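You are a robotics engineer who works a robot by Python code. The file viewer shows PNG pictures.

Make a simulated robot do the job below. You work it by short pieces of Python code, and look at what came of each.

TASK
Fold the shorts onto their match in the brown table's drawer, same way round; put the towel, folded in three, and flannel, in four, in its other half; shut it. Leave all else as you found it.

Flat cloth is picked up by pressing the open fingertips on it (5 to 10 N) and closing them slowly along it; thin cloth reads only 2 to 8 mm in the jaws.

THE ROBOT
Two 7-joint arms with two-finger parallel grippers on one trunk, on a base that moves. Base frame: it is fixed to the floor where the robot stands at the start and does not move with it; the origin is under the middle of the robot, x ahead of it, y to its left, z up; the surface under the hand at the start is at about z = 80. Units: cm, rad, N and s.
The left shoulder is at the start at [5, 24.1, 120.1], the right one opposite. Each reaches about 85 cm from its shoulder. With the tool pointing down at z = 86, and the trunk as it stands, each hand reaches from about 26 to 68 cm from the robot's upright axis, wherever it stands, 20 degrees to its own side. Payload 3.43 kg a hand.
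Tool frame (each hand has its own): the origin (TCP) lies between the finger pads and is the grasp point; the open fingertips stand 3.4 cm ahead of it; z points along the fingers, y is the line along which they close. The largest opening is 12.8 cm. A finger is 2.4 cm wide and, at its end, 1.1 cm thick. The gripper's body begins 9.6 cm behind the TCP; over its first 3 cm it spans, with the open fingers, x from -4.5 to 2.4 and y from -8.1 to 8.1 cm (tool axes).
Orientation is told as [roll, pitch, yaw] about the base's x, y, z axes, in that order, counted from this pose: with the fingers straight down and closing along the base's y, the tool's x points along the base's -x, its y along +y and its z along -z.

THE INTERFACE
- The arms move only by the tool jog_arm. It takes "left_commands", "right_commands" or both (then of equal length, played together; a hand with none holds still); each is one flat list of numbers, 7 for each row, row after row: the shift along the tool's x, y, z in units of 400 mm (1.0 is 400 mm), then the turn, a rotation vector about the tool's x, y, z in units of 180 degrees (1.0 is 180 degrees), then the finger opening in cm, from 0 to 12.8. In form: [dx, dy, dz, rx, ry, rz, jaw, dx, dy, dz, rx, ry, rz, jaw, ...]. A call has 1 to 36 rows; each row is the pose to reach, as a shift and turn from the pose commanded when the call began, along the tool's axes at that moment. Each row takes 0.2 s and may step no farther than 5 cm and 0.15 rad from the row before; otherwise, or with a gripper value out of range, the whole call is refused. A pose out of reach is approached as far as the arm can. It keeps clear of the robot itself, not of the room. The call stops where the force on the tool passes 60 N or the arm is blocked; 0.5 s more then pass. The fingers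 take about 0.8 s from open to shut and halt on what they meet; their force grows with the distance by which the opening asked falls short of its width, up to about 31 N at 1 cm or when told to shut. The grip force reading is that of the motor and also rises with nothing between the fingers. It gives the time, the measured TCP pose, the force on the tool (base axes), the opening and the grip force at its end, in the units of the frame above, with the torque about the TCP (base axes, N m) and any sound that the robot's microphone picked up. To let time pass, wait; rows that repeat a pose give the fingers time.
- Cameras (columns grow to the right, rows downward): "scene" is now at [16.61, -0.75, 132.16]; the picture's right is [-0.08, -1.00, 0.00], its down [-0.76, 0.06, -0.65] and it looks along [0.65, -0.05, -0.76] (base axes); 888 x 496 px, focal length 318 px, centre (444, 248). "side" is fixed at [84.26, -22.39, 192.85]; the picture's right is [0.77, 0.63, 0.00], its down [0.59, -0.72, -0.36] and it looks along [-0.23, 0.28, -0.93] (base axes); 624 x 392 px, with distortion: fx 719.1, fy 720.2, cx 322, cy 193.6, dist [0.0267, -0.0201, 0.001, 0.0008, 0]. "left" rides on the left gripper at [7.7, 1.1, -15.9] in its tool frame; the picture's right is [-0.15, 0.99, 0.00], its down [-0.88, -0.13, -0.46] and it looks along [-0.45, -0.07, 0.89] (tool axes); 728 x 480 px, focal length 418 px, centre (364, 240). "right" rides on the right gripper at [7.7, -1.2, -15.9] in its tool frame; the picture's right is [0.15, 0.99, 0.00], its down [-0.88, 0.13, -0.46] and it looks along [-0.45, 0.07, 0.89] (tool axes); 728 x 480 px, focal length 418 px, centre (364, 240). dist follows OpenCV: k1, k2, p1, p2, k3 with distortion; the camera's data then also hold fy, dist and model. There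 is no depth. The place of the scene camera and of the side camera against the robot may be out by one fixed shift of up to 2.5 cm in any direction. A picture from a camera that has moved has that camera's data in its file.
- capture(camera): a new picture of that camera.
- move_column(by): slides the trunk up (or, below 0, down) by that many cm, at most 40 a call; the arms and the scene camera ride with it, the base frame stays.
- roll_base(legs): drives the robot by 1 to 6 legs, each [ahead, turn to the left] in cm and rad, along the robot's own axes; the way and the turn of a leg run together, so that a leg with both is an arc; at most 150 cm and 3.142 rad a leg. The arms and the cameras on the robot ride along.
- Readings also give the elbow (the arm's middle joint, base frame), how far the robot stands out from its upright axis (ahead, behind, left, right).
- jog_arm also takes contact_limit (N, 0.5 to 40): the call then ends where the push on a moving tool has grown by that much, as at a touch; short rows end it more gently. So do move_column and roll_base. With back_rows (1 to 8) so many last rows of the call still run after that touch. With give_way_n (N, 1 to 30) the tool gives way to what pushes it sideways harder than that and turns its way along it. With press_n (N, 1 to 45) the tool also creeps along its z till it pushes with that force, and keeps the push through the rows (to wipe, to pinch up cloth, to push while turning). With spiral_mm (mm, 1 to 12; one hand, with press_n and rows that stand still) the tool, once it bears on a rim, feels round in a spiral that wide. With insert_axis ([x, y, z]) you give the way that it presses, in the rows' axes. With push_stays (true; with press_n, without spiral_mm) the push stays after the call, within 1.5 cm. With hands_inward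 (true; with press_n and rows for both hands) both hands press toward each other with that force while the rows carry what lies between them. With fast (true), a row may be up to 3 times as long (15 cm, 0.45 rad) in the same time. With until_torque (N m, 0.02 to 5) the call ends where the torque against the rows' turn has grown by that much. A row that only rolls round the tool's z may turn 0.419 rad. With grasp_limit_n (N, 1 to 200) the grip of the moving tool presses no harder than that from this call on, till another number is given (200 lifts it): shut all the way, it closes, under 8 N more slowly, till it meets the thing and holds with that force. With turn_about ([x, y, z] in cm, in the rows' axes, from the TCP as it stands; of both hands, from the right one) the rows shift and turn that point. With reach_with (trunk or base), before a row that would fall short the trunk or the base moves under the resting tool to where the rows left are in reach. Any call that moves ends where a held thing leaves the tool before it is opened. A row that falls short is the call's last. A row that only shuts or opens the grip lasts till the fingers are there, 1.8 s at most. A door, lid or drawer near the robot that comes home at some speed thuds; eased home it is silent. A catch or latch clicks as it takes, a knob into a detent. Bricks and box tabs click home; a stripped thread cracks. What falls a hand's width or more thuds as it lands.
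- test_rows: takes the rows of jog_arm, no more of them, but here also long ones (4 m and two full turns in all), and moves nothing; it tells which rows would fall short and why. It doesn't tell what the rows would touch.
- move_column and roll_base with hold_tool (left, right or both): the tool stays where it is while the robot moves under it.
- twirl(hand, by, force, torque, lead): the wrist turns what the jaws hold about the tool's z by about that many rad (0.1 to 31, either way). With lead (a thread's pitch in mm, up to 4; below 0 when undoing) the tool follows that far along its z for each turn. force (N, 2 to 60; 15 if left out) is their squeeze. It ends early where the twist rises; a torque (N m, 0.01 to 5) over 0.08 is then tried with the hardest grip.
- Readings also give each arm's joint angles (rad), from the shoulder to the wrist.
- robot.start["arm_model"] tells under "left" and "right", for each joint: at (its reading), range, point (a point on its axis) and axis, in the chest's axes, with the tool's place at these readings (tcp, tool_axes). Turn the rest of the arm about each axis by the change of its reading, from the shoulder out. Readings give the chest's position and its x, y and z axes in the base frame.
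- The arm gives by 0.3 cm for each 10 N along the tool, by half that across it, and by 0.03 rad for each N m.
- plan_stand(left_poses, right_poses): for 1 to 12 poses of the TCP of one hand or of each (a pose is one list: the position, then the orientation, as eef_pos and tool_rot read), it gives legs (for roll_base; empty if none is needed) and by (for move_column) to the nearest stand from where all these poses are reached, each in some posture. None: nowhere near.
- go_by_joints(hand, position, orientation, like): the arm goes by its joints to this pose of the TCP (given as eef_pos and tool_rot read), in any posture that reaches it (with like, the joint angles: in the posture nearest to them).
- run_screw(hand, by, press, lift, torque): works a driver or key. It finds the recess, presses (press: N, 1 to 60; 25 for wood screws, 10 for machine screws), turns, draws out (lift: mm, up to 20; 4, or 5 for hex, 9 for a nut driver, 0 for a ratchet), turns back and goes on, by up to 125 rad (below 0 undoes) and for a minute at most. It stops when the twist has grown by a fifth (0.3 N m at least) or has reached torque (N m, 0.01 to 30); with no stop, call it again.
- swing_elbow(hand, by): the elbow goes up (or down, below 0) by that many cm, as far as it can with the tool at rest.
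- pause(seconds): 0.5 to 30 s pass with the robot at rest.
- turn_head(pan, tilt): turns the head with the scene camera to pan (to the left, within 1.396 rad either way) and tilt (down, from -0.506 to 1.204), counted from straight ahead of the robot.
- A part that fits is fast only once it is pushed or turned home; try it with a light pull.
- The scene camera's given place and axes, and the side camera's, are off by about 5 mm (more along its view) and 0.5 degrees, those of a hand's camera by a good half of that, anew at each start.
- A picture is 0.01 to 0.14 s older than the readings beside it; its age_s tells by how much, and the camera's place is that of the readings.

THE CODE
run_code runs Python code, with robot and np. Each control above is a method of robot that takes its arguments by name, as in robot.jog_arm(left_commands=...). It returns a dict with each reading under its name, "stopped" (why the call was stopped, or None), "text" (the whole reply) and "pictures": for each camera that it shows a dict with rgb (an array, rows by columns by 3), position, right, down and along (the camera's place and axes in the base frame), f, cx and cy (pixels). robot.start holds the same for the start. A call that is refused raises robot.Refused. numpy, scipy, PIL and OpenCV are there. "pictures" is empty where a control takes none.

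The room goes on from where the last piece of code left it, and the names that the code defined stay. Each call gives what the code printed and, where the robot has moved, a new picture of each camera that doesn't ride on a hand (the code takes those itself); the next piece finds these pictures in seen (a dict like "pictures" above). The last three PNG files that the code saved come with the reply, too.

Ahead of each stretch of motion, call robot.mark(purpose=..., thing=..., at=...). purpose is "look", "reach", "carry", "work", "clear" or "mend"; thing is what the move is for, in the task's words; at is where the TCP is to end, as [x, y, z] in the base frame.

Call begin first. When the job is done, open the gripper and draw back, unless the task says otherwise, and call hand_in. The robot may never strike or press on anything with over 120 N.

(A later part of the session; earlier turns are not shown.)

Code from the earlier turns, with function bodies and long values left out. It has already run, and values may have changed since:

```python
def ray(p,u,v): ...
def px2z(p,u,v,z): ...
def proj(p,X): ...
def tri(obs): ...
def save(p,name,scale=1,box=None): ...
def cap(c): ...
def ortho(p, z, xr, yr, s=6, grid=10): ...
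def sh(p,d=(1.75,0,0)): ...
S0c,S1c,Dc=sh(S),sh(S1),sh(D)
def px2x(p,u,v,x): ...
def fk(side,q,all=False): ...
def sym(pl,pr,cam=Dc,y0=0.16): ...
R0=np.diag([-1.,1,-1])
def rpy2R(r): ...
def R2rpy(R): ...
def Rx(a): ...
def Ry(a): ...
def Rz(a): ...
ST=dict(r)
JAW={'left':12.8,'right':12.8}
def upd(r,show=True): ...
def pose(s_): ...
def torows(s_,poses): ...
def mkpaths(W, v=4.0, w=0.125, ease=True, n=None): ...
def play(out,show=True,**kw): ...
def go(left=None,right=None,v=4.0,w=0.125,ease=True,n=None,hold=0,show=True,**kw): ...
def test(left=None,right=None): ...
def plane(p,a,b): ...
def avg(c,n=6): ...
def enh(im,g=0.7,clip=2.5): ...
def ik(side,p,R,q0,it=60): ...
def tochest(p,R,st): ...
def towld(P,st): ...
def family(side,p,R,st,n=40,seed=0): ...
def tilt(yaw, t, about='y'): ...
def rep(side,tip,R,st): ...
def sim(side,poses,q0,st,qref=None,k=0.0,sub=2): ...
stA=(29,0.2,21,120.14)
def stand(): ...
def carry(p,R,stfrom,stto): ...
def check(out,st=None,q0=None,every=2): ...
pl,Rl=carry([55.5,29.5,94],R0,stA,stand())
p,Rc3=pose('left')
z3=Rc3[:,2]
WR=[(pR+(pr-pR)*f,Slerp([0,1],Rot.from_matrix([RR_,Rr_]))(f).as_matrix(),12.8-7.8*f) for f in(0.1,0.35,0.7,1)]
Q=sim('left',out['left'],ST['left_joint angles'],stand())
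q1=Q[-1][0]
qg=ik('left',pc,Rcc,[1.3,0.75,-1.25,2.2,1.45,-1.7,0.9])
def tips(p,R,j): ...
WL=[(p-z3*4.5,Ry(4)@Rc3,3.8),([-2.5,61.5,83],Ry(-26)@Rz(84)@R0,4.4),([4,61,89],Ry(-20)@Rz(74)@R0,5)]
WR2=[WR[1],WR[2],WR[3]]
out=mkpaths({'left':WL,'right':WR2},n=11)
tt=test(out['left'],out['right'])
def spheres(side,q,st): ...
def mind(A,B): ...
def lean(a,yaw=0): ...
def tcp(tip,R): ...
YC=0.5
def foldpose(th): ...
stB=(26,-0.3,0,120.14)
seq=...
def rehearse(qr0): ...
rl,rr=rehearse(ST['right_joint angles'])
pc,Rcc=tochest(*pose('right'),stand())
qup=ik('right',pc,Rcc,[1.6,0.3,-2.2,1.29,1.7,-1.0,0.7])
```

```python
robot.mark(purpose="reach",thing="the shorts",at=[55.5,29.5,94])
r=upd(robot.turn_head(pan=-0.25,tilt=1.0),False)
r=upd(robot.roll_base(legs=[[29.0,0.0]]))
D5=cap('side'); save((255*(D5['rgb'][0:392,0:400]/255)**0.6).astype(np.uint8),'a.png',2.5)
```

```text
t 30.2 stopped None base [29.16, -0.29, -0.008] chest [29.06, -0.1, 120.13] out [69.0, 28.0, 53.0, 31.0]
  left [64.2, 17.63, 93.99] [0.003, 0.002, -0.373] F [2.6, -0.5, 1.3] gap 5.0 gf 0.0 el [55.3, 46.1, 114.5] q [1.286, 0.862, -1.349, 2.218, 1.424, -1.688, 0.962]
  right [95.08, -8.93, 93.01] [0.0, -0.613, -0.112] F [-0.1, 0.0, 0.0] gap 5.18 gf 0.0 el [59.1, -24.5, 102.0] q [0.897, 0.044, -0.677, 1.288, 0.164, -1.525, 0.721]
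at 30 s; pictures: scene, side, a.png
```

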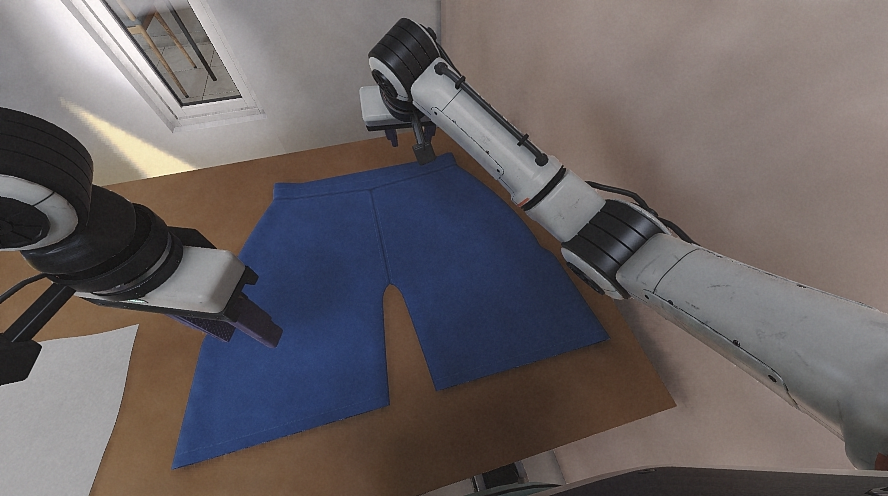

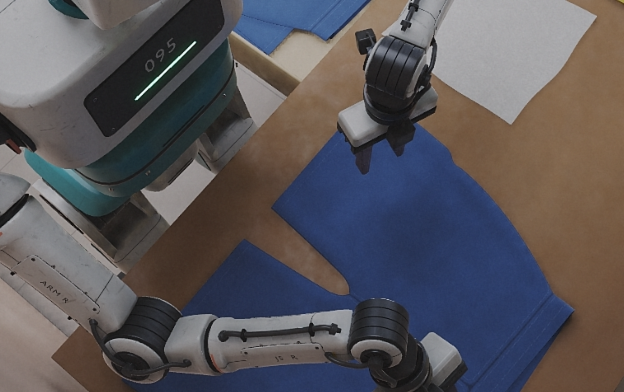

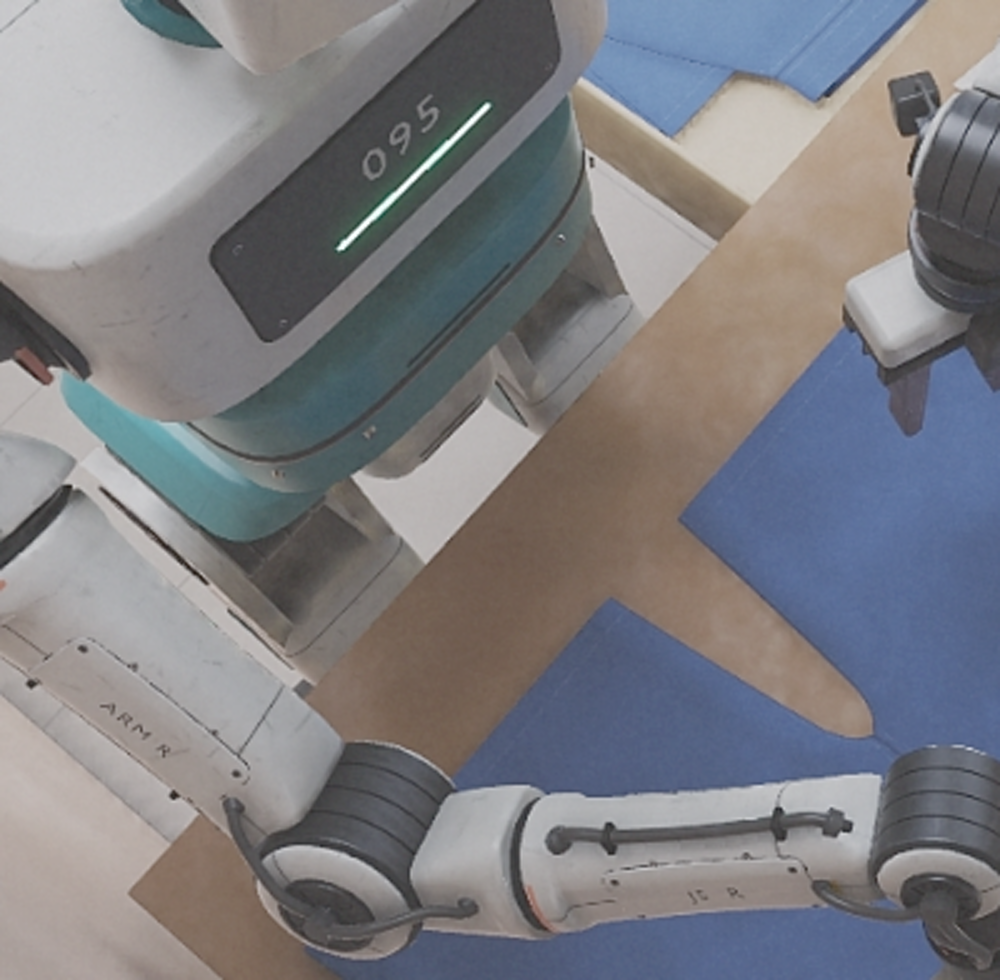

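```python
k=2.5
for nm,a,b in [('belly screws',(562,238),(279,472)),('display low',(549,66),(283,322)),('thigh seam outer',(632,297),(290,662))]:
    print(nm,sym((a[0]/k,a[1]/k),(b[0]/k,b[1]/k),y0=-0.2))
def px2y(p,u,v,y):
    o,d=ray(p,u,v); return o+d*(y-o[1])/d[1]
print('hip cover',[px2y(Dc,240/k,541/k,y) for y in(-12,-15,-18)],[px2y(Dc,62/k,395/k,y) for y in(-15,-18)])
S5=avg('scene',3); print({k_:v for k_,v in S5.items() if k_!='rgb'})
save(ortho(sh(S5),80.3,(38,115),(-42,50),10,5),'o1.png')
R5=cap('right'); L5=cap('left'); save(R5,'r.png'); save(L5,'l.png')
```

```text
belly screws (array([38.36, 11.27, 90.33]), np.float64(2.3206842140165707))
display low (array([ 44.41,   8.82, 118.04]), np.float64(0.16921485854527477))
thigh seam outer (array([34.96, 18.72, 66.34]), np.float64(0.20397407158244646))
hip cover [array([  2.42, -12.  ,  17.49]), array([ 26.56, -15.  ,  68.12]), array([ 50.69, -18.  , 118.76])] [array([  4.98, -15.  ,  63.63]), array([ 37.87, -18.  , 116.08])]
{'position': array([ 44.31,  -2.3 , 130.88]), 'right': array([-0.25, -0.97,  0.  ]), 'down': array([-0.81,  0.21, -0.54]), 'along': array([ 0.52, -0.14, -0.84]), 'f': 318.3, 'cx': 444.0, 'cy': 248.0, 'age_s': 0.052}
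at 30 s; pictures: o1.png, r.png, l.png
```

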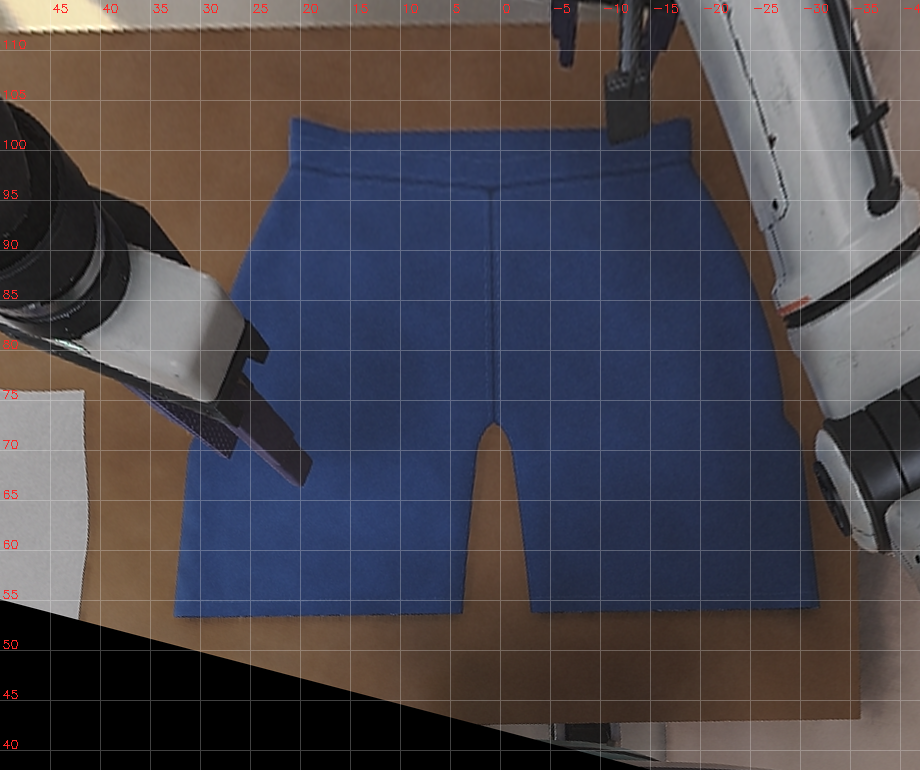

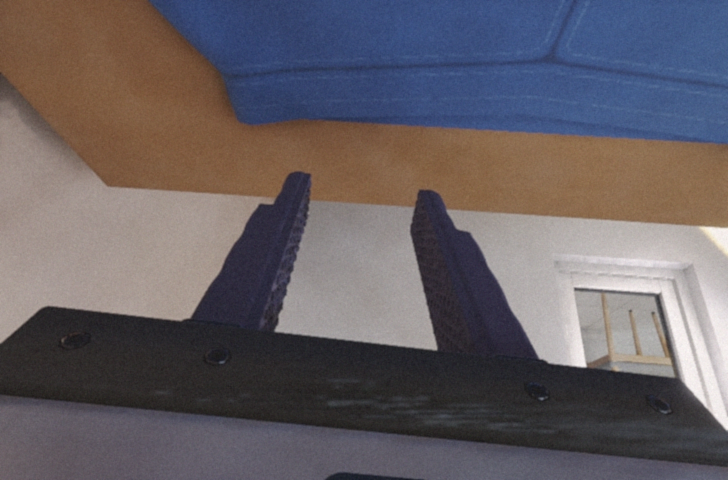

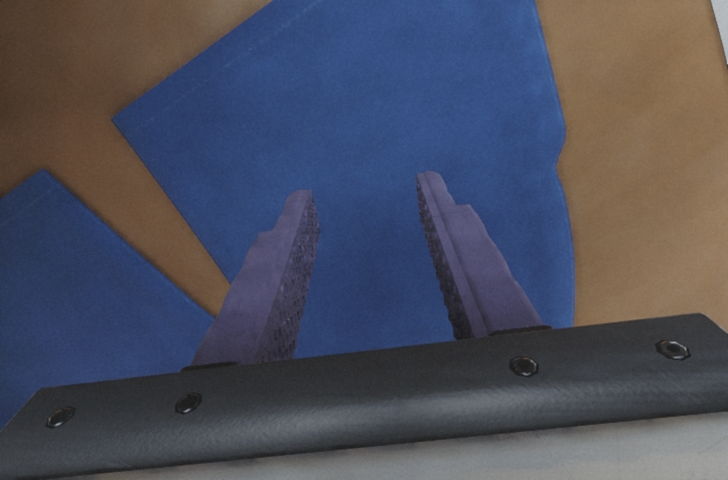

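```python
r=upd(robot.roll_base(legs=[[0.0,0.372]]))
R6=avg('right',3); L6=avg('left',3); S6=avg('scene',3)
save(R6,'r.png',1.5); save(L6,'l.png',1.5)
a=ortho(L6,80.4,(46,66),(20,40),25,1); b=ortho(R6,80.6,(88,108),(8,28),25,1)
save(np.hstack([a,b]),'o1.png')
```

```text
t 34.6 stopped stopped in leg 1: the robot was blocked (the scanner: something stands in the base's way); the commanded pose is now the measured one base [28.51, -0.21, 0.218] chest [29.07, -0.1, 120.13] out [69.0, 28.0, 53.0, 31.0]
  left [59.49, 24.88, 94.0] [0.003, 0.002, -0.153] F [2.6, 0.1, 1.2] gap 5.0 gf 0.0 el [44.6, 50.7, 114.5] q [1.286, 0.862, -1.349, 2.218, 1.426, -1.688, 0.962]
  right [95.44, 5.69, 93.02] [0.0, -0.613, 0.108] F [0.1, 0.2, -0.1] gap 5.18 gf 0.1 el [63.7, -17.4, 102.0] q [0.897, 0.044, -0.677, 1.288, 0.164, -1.525, 0.721]
  >> stops so far: 1 | stopped in leg 1: the robot was blocked (the scanner: something stands in the base's way); the commanded pose is now the measured one
at 35 s; pictures: scene, side, r.png, l.png, o1.png
```

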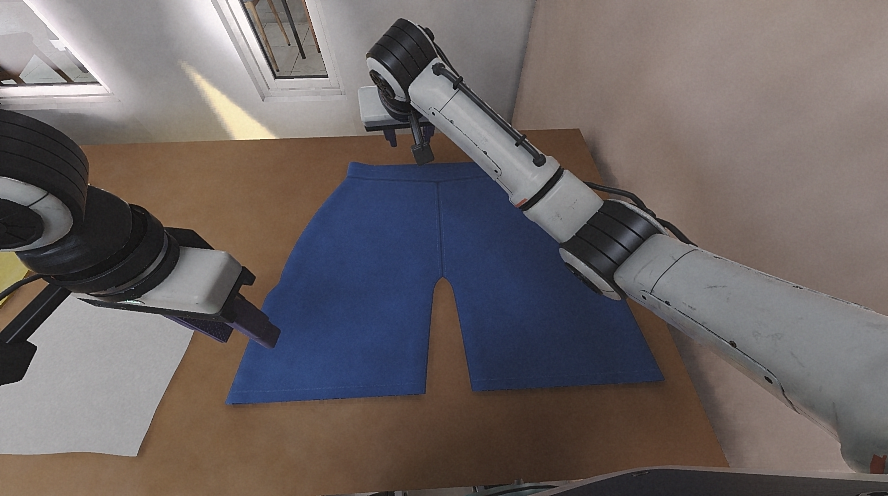

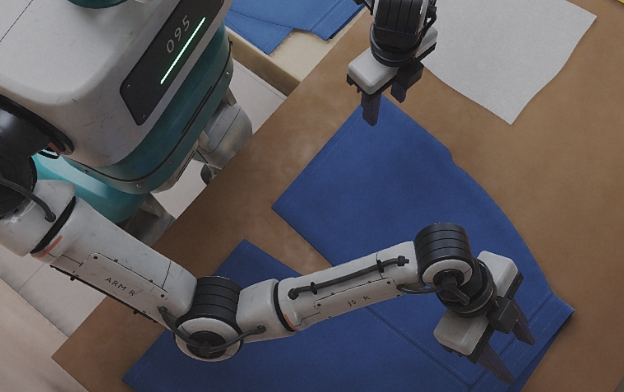

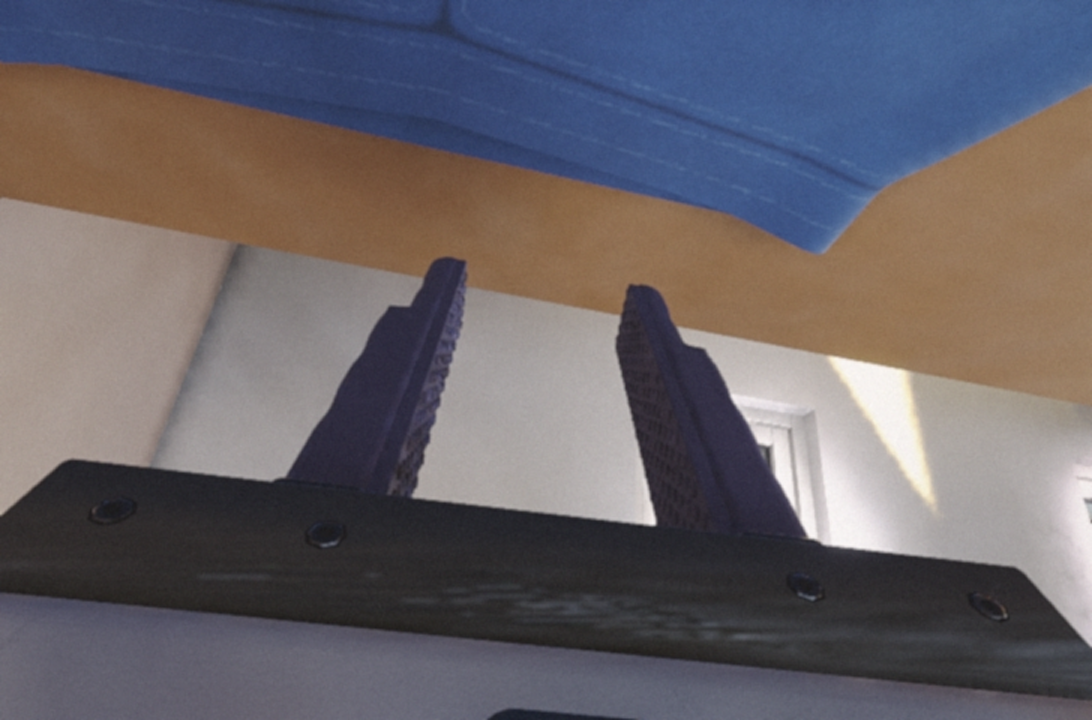

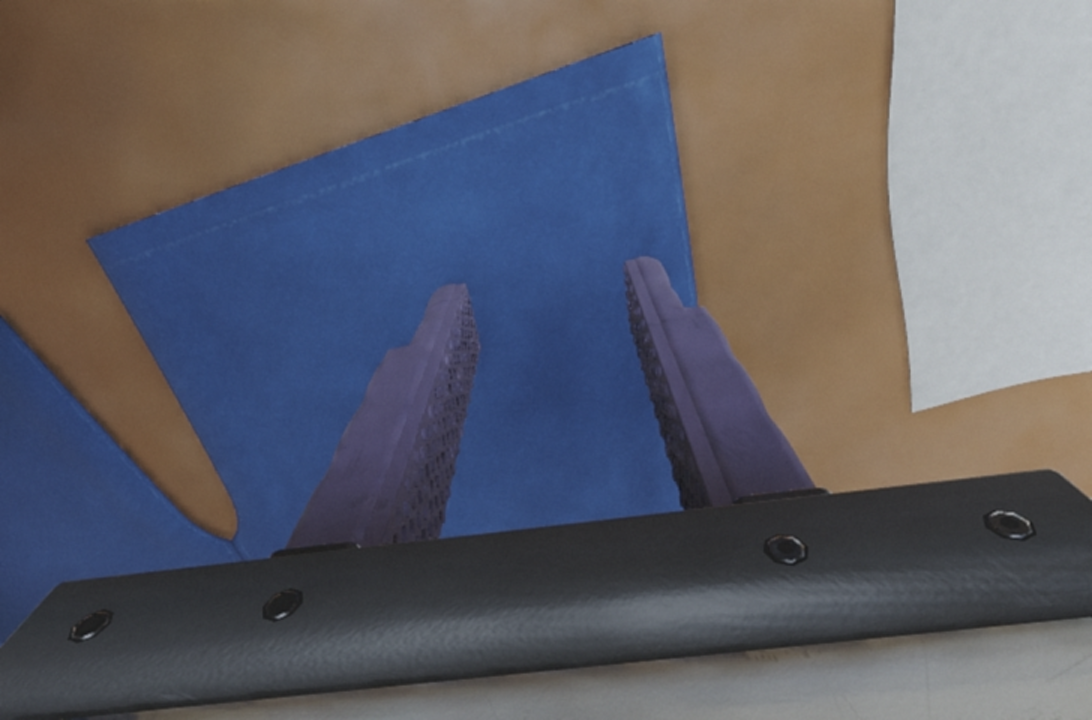

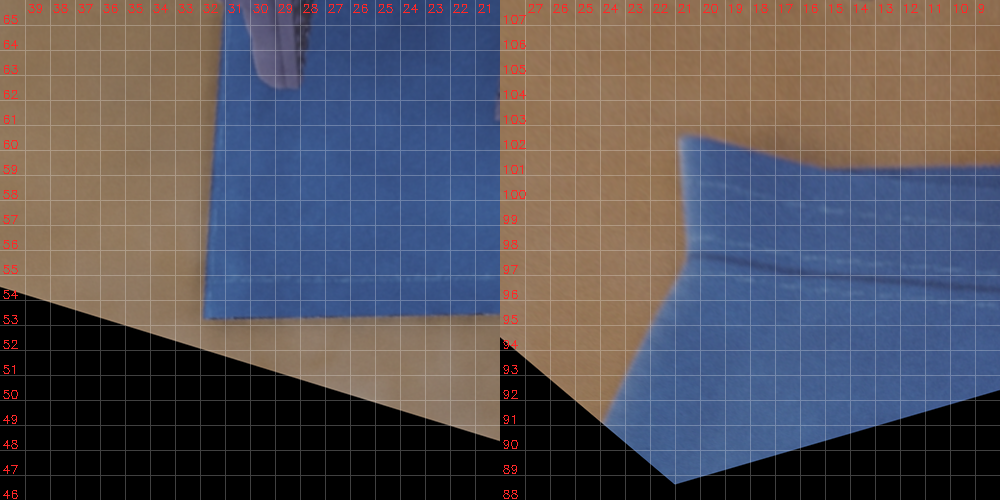

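```python
def stand():
    b=ST['robot x, y, heading']; c=ST['chest position']; return (c[0],c[1],np.degrees(b[2]),c[2])
print(stand())
def tcp_low(pt,R):
    # TCP such that the lowest edge of the fingertips is at pt
    s=np.sign(-R[2,0]) if abs(R[2,0])>0.05 else 0
    return np.array(pt,float)-R[:,2]*3.4-s*R[:,0]*1.2
for yaw,t in[(15,35),(15,40),(15,45),(22,30),(22,35),(22,40),(30,30),(30,35),(30,40)]:
    Rr=tilt(yaw,t); g=tcp_low([98.8,18.6,80.2],Rr)
    print(yaw,t,g,rep('right',g+Rr[:,2]*3.4,Rr,stand()),'|',test(right=[(g+[-1,-1,5],Rr,5),(g,Rr,5)]))
```

```text
(29.07, -0.1, np.float64(12.490479933851946), 120.13)
15 35 [97.87 18.35 83.67] wd 61.4 az 27 n=0 | right hand would fall short: row 2 (row 2: the arm would meet the robot's body; short by 1.7 cm and 0.0 rad; the last pose is in reach with the trunk moved by -5.0 cm; with reach_with the robot looks for a place from which the rows are in reach)
15 40 [97.58 18.27 83.58] wd 60.1 az 28 n=25 elbow y -8..-5 z 105..115 | every row is in reach
15 45 [97.3  18.2  83.45] wd 59.1 az 28 n=25 elbow y -10..-5 z 103..116 | every row is in reach
22 30 [98.19 18.35 83.74] wd 62.4 az 25 n=0 | right hand would fall short: row 2 (row 2: the arm would meet the robot's body; short by 4.3 cm and 0.0 rad; the last pose is in reach with the trunk moved by -10.0 cm; with reach_with the robot looks for a place from which the rows are in reach)
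22 35 [97.9  18.24 83.67] wd 60.8 az 25 n=24 elbow y -7..-5 z 108..114 | every row is in reach
22 40 [97.63 18.13 83.58] wd 59.5 az 26 n=25 elbow y -11..-5 z 104..116 | every row is in reach
30 30 [98.23 18.27 83.74] wd 62.1 az 23 n=0 | right hand would fall short: row 2 (row 2: the arm would meet the robot's body; short by 2.9 cm and 0.0 rad; the last pose is in reach with the trunk moved by -10.0 cm; with reach_with the robot looks for a place from which the rows are in reach)
30 35 [97.96 18.12 83.67] wd 60.5 az 23 n=24 elbow y -9..-5 z 107..115 | every row is in reach
30 40 [97.7  17.97 83.58] wd 59.1 az 23 n=24 elbow y -12..-6 z 103..117 | every row is in reach
at 35 s; pictures: scene, side
```

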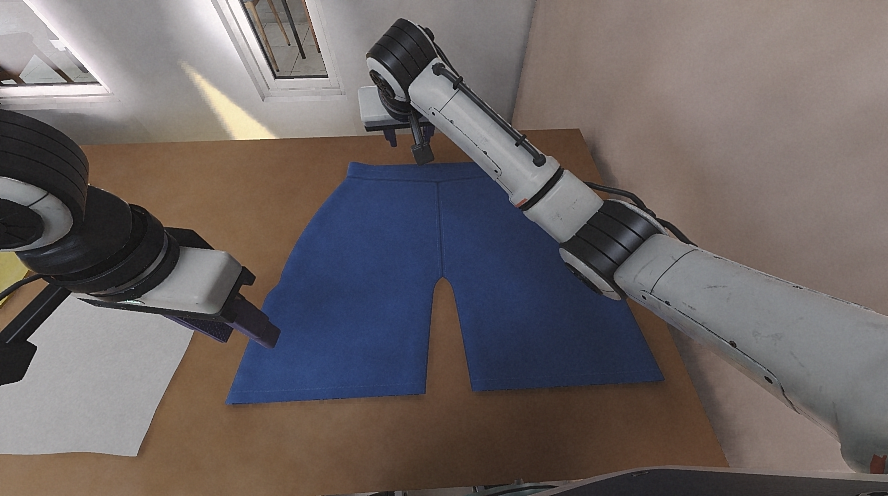

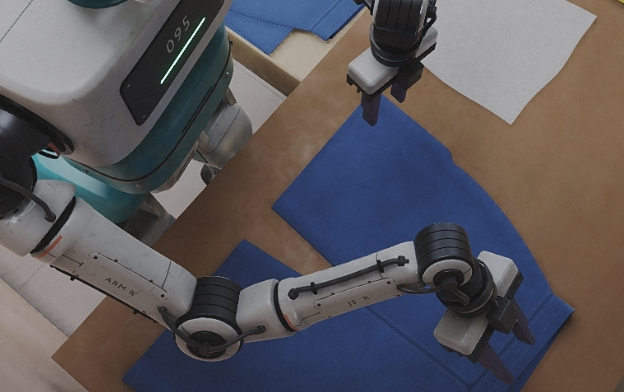

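```python
RW=tilt(22,41); gW=tcp_low([98.8,18.6,80.2],RW)
hovW=gW+np.array([-1.2,-0.6,5.5])
pc,Rcc=tochest(hovW,RW,stand())
for q3 in(-1.6,-1.9,-2.2):
    qup=ik('right',pc,Rcc,[1.5,-0.1,q3,0.7,1.2,-0.9,1.3]); print(qup,towld(fk('right',qup,True)[2][3],stand()))
qup=ik('right',pc,Rcc,[1.5,-0.1,-2.0,0.7,1.2,-0.9,1.3]); q1=np.array(ST['right_joint angles'])
for f in np.linspace(0,1,7):
    t,T,P,A=fk('right',q1+(qup-q1)*f,True); print(towld(t,stand()),T[:,2],towld(P[3],stand()))
```

```text
[ 1.43 -0.01 -1.84  0.92  0.96 -0.84  1.11] [ 68.6  -13.82 115.4 ]
[ 1.51 -0.03 -2.    0.92  1.08 -0.77  1.17] [ 68.63 -13.09 117.38]
[ 1.58 -0.07 -2.15  0.92  1.2  -0.7   1.22] [ 68.42 -12.13 119.22]
[95.43  5.98 93.  ] [ 0.57 -0.06 -0.82] [ 63.81 -17.22 101.98]
[93.74 13.2  93.36] [ 0.61  0.05 -0.79] [ 65.21 -16.11 104.47]
[91.82 18.13 92.53] [ 0.61  0.12 -0.78] [ 66.35 -15.14 107.05]
[90.65 20.72 90.97] [ 0.6   0.16 -0.78] [ 67.25 -14.32 109.7 ]
[90.88 21.21 89.36] [ 0.6   0.17 -0.78] [ 67.91 -13.66 112.41]
[92.81 19.98 88.48] [ 0.61  0.14 -0.78] [ 68.36 -13.15 115.18]
[96.37 17.5  89.05] [ 0.65  0.11 -0.75] [ 68.58 -12.79 118.01]
at 35 s; pictures: none, as the robot has not moved
```

```python
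def fl(x): return [float(v) for v in x]
robot.mark(purpose="reach",thing="the shorts",at=fl(gW))
r=upd(robot.go_by_joints(hand='right',position=fl(hovW),orientation=fl(R2rpy(RW)),like=fl(qup)))
RH=Rz(2)@R0; gH=np.array([55.3,29.5,83.5])
WL=[(gH+[0.3,-0.3,5],RH,4.6),(gH+[0,0,1.5],RH,4.6)]
WR=[(gW+[-0.9,-0.4,3.5],RW,5),(gW+[-0.55,-0.2,1.8],RW,5)]
print(test(WL,WR))
r=go(left=WL,right=WR,v=3)
R7=avg('right',3); L7=avg('left',3); save(R7,'r.png',1.5); save(L7,'l.png',1.5)
```

```text
t 37.5 stopped None base [28.51, -0.21, 0.218] chest [29.08, -0.09, 120.1] out [73.0, 28.0, 53.0, 30.0]
  left [59.49, 24.9, 94.0] [0.003, 0.002, -0.153] F [1.8, 1.2, 0.5] gap 5.0 gf 0.1 el [44.6, 50.7, 114.5] q [1.288, 0.862, -1.347, 2.218, 1.426, -1.689, 0.962]
  right [96.33, 17.54, 89.07] [0.003, -0.717, 0.382] F [-0.9, 0.5, -0.4] gap 5.18 gf 0.1 el [68.4, -12.8, 118.0] q [1.531, -0.052, -2.047, 0.915, 1.122, -0.744, 1.187]
  >> stops so far: 1
every row is in reach
t 39.1 stopped None base [28.51, -0.21, 0.218] chest [29.07, -0.1, 120.1] out [74.0, 28.0, 56.0, 30.0]
  left [55.33, 29.51, 84.98] [0.003, 0.0, 0.035] F [1.1, 2.1, 1.6] gap 4.66 gf 0.0 el [37.4, 53.3, 112.2] q [1.054, 1.075, -1.445, 2.272, 1.169, -1.48, 1.023]
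  right [97.04, 17.83, 85.35] [0.002, -0.717, 0.384] F [-0.8, -0.1, 0.6] gap 5.18 gf 0.1 el [67.4, -11.2, 114.8] q [1.426, -0.11, -2.044, 0.752, 1.114, -0.686, 1.122]
  >> left joints allow a turn about the tool's z of: [4.014, -2.094] | right joints allow a turn about the tool's z of: [2.443, -4.189] | stops so far: 1
at 39 s; pictures: scene, side, r.png, l.png
```

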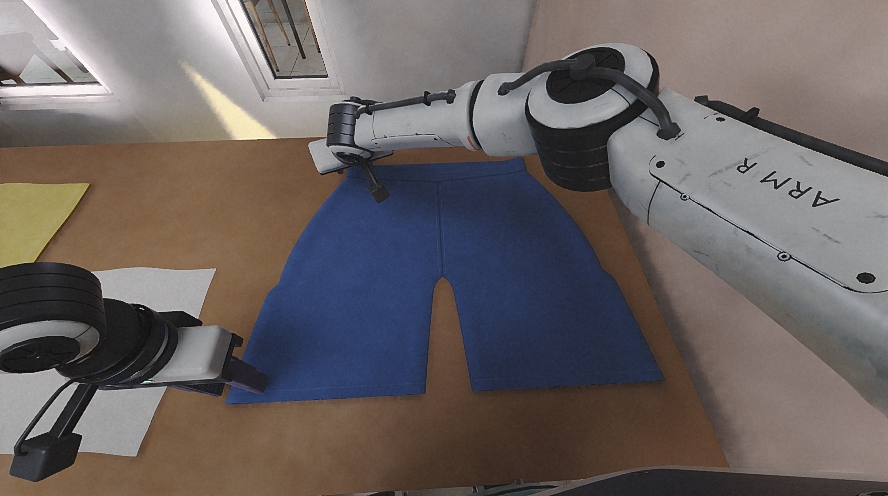

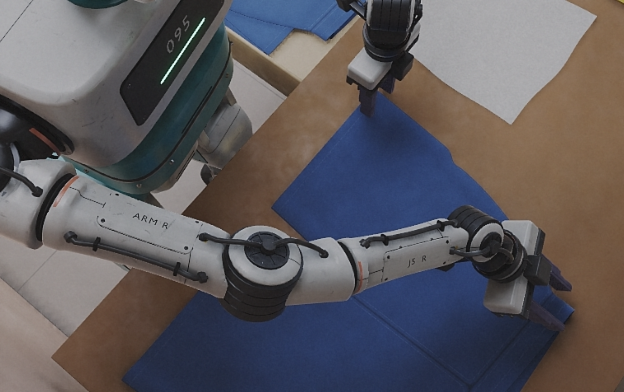

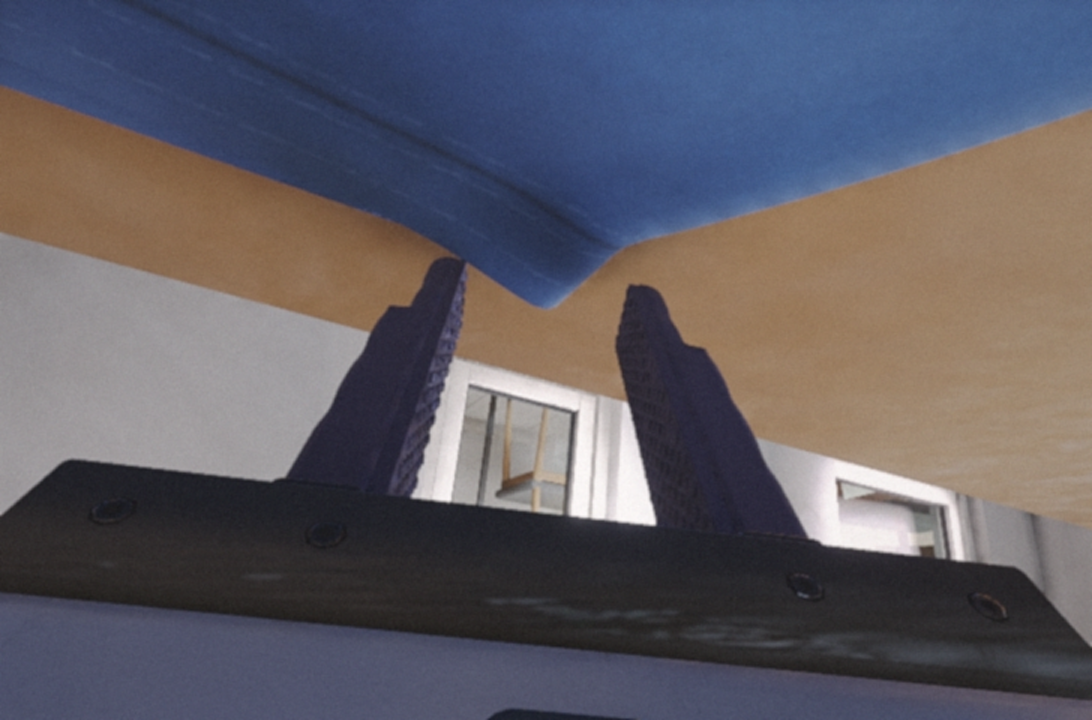

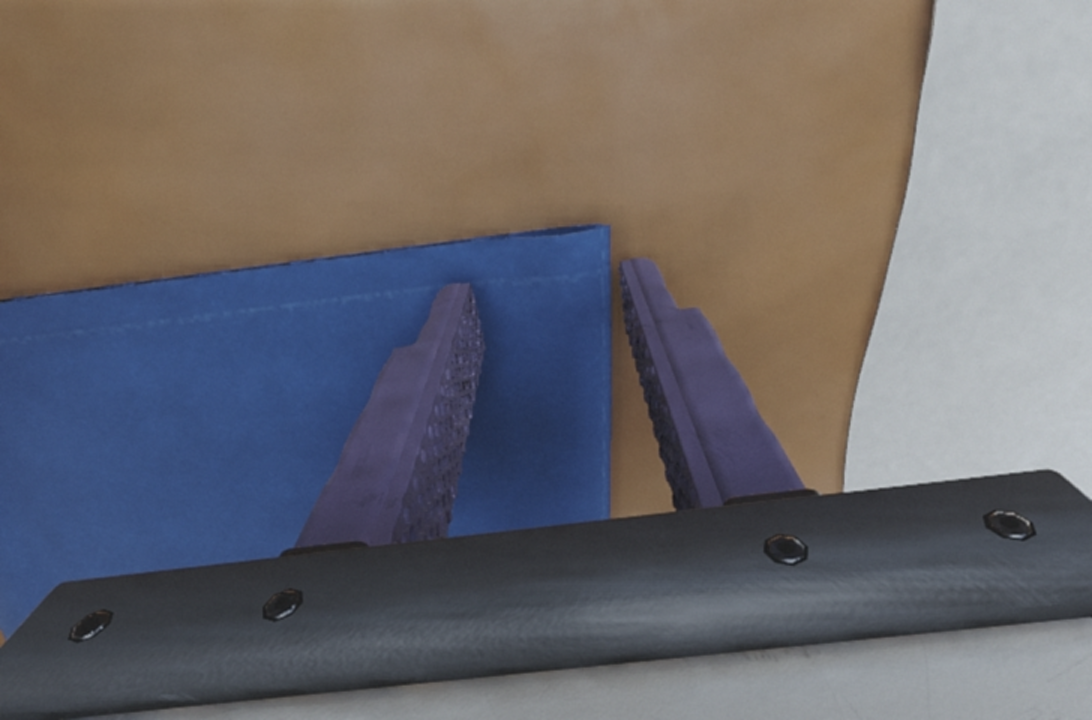

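```python
pl_,Rl_=pose('left'); pr_,Rr_=pose('right')
dl=np.array([0,0,-0.7]); dr=np.array([0.1,0.05,-1.1])
o={'left':[(pl_+dl*f,Rl_,4.6) for f in(0.5,1,1,1,1,1,1,1)],'right':[(pr_+dr*f,Rr_,5) for f in(0.5,1,1,1,1,1,1,1)]}
r=play(o,press_n=8,push_stays=True)
R8=cap('right'); L8=cap('left'); save(np.hstack([L8['rgb'][60:330,200:540],R8['rgb'][60:330,200:540]]),'a.png',2)
```

```text
t 40.9 stopped None base [28.51, -0.21, 0.218] chest [29.01, -0.13, 120.12] out [75.0, 28.0, 56.0, 30.0]
  left [55.29, 29.45, 83.62] [0.002, -0.002, 0.033] F [0.4, 2.6, 8.3] gap 4.55 gf 0.1 el [37.4, 53.2, 111.6] q [1.025, 1.068, -1.461, 2.253, 1.133, -1.45, 1.018]
  right [97.72, 18.11, 83.64] [0.0, -0.717, 0.384] F [-2.3, -1.0, 2.4] gap 5.18 gf 0.2 el [66.3, -9.6, 112.9] q [1.358, -0.168, -2.025, 0.599, 1.141, -0.648, 1.028]
  >> left joints allow a turn about the tool's z of: [4.014, -2.094] | right joints allow a turn about the tool's z of: [2.094, -4.014] | stops so far: 1
at 41 s; pictures: scene, side, a.png
```

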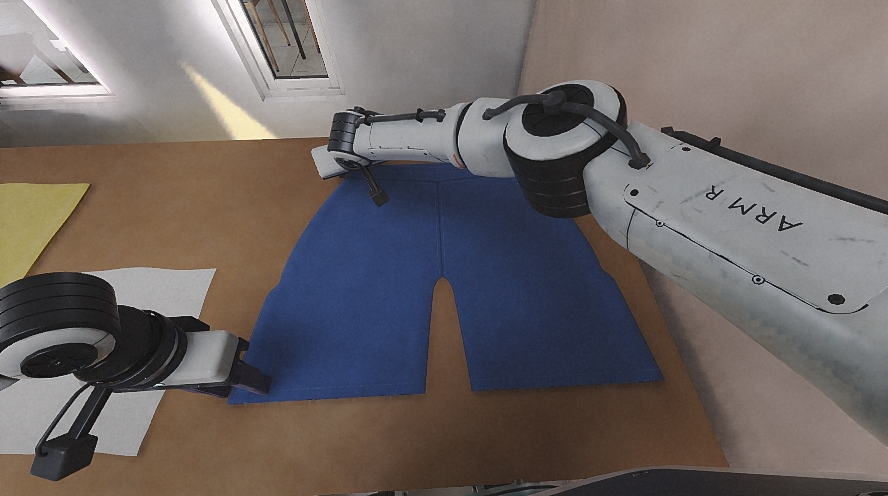

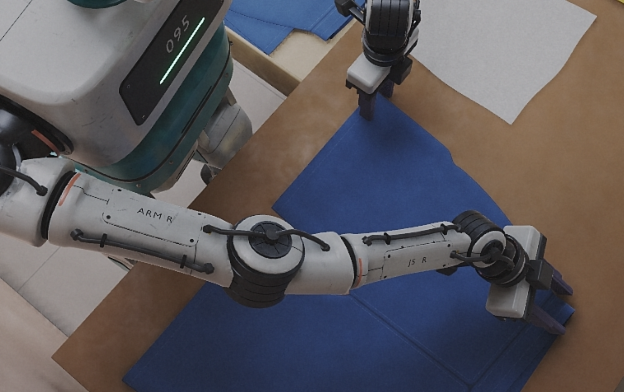

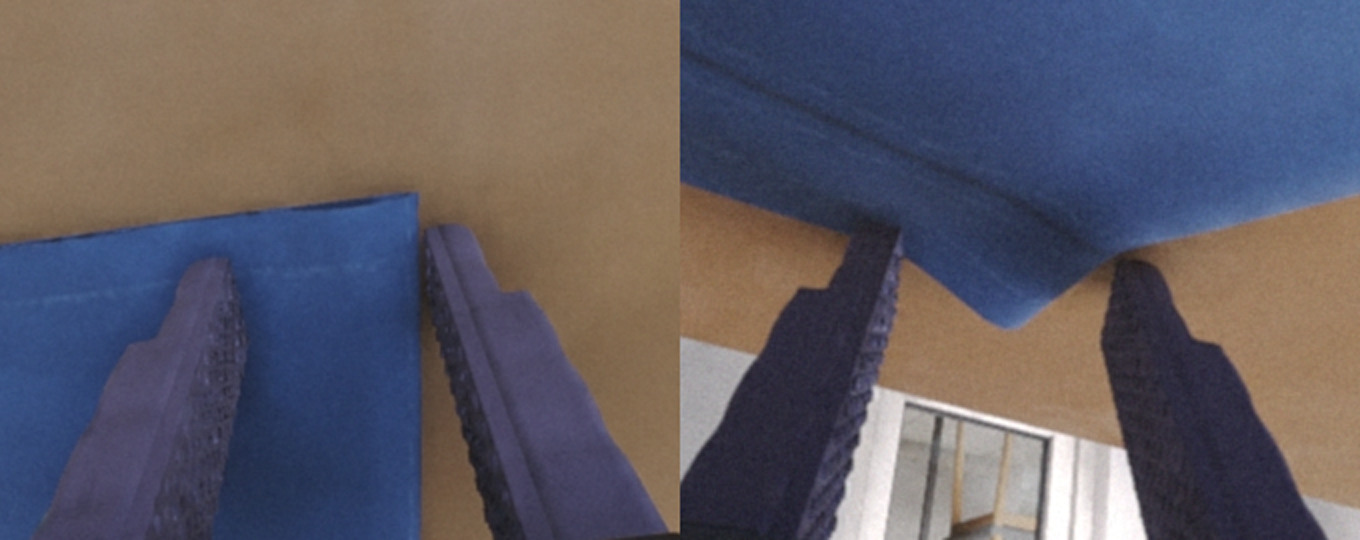

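```python
def pinch(hands,N=8,pre=3,step=0.5,show=True):
    n=int(np.ceil(max(JAW[h] for h in hands)/step)); o={}
    for h in hands:
        p_,R__=pose(h); j=JAW[h]
        o[h]=[(p_,R__,j)]*pre+[(p_,R__,j*(1-(k+1)/n)) for k in range(n)]+[(p_,R__,0)]*2
    return play(o,show,press_n=N)
robot.mark(purpose="work",thing="the shorts",at=fl(pose('right')[0]))
r=pinch(['left','right'],8,pre=4)
R8=cap('right'); L8=cap('left'); save(np.hstack([L8['rgb'][60:330,200:540],R8['rgb'][60:330,200:540]]),'a.png',2)
```

```text
t 55.7 stopped None base [28.51, -0.21, 0.218] chest [28.95, -0.17, 120.1] out [75.0, 28.0, 56.0, 30.0]
  left [55.43, 29.45, 83.85] [-0.003, -0.009, 0.031] F [2.7, 0.5, 8.4] gap 0.81 gf 19.5 el [37.3, 53.2, 111.7] q [1.023, 1.072, -1.45, 2.255, 1.134, -1.447, 1.011]
  right [98.09, 18.39, 83.59] [-0.007, -0.721, 0.389] F [-3.0, -0.2, 8.0] gap 0.74 gf 4.4 el [65.7, -8.8, 112.2] q [1.332, -0.197, -1.995, 0.524, 1.152, -0.642, 0.963]
  >> left joints allow a turn about the tool's z of: [4.014, -2.094] | right joints allow a turn about the tool's z of: [2.094, -4.014] | stops so far: 1
at 56 s; pictures: scene, side, a.png
```

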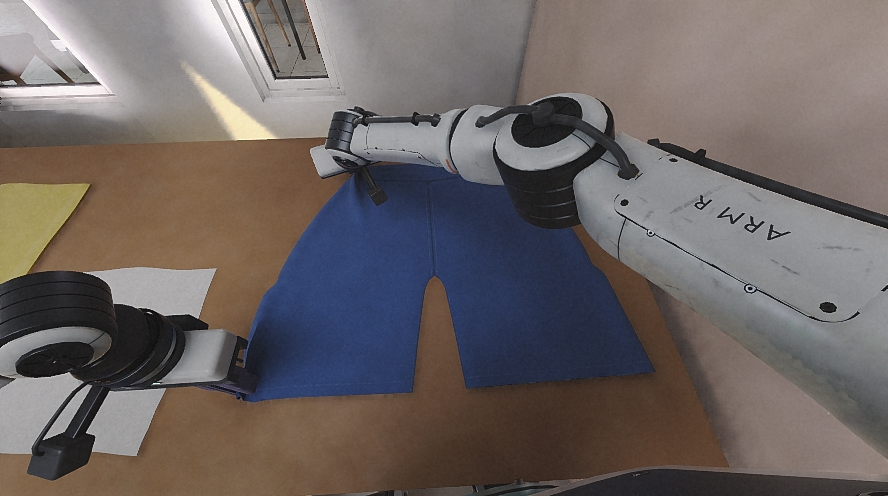

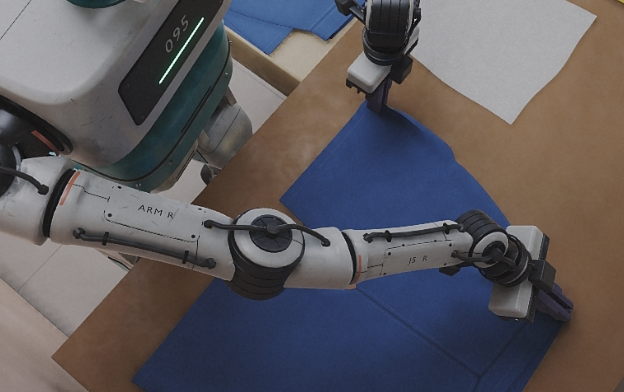

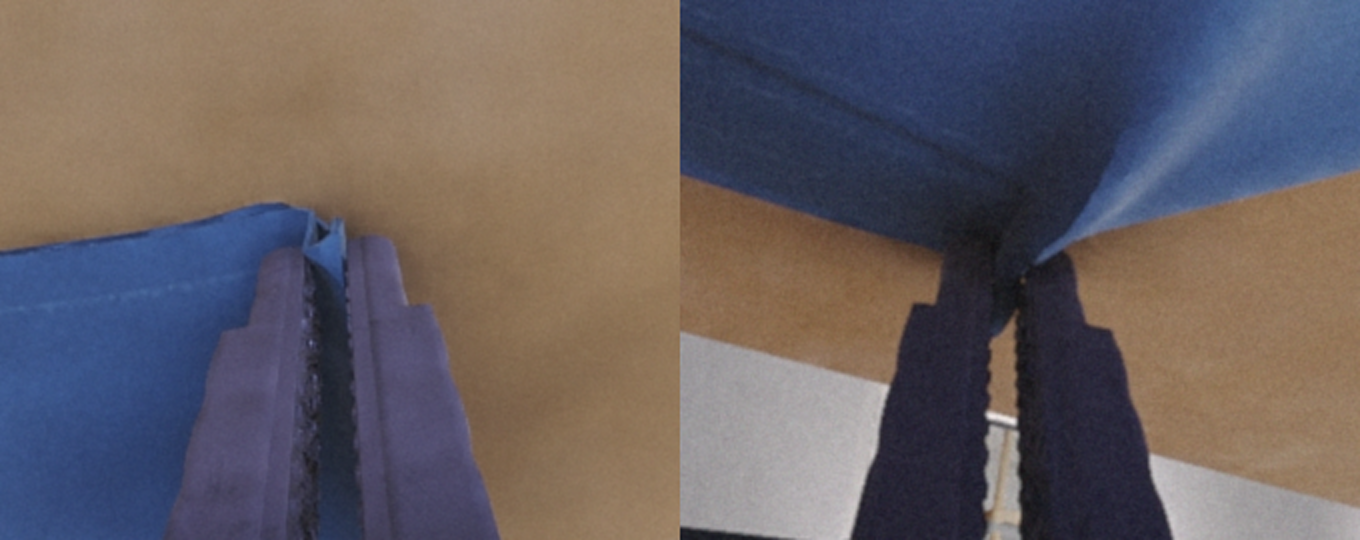

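```python
def fixS(p):
    # the fixed shift of the head camera turns with the robot
    return sh(p,Rz(stand()[2])@np.array([1.75,0,0]))
S9=avg('scene',3); D9=avg('side',3)
save(np.hstack([ortho(fixS(S9),80.3,(45,110),(-38,40),9,5),ortho(sh(D9),80.3,(45,110),(-38,40),9,5)]),'o1.png')
print([px2z(fixS(S9),u,v,80.3) for u,v in[(655,372),(465,388),(412,392),(434,276),(428,182)]])
print([px2z(sh(D9),u,v,80.3) for u,v in[(131,379),(279,200)]])
```

```text
[array([ 55.22, -30.81,  80.3 ]), array([54.01, -1.97, 80.3 ]), array([53.75,  5.83, 80.3 ]), array([72.76,  2.25, 80.3 ]), array([95.94,  3.12, 80.3 ])]
[array([ 55.3 , -30.72,  80.3 ]), array([53.93,  5.58, 80.3 ])]
at 56 s; pictures: o1.png
```

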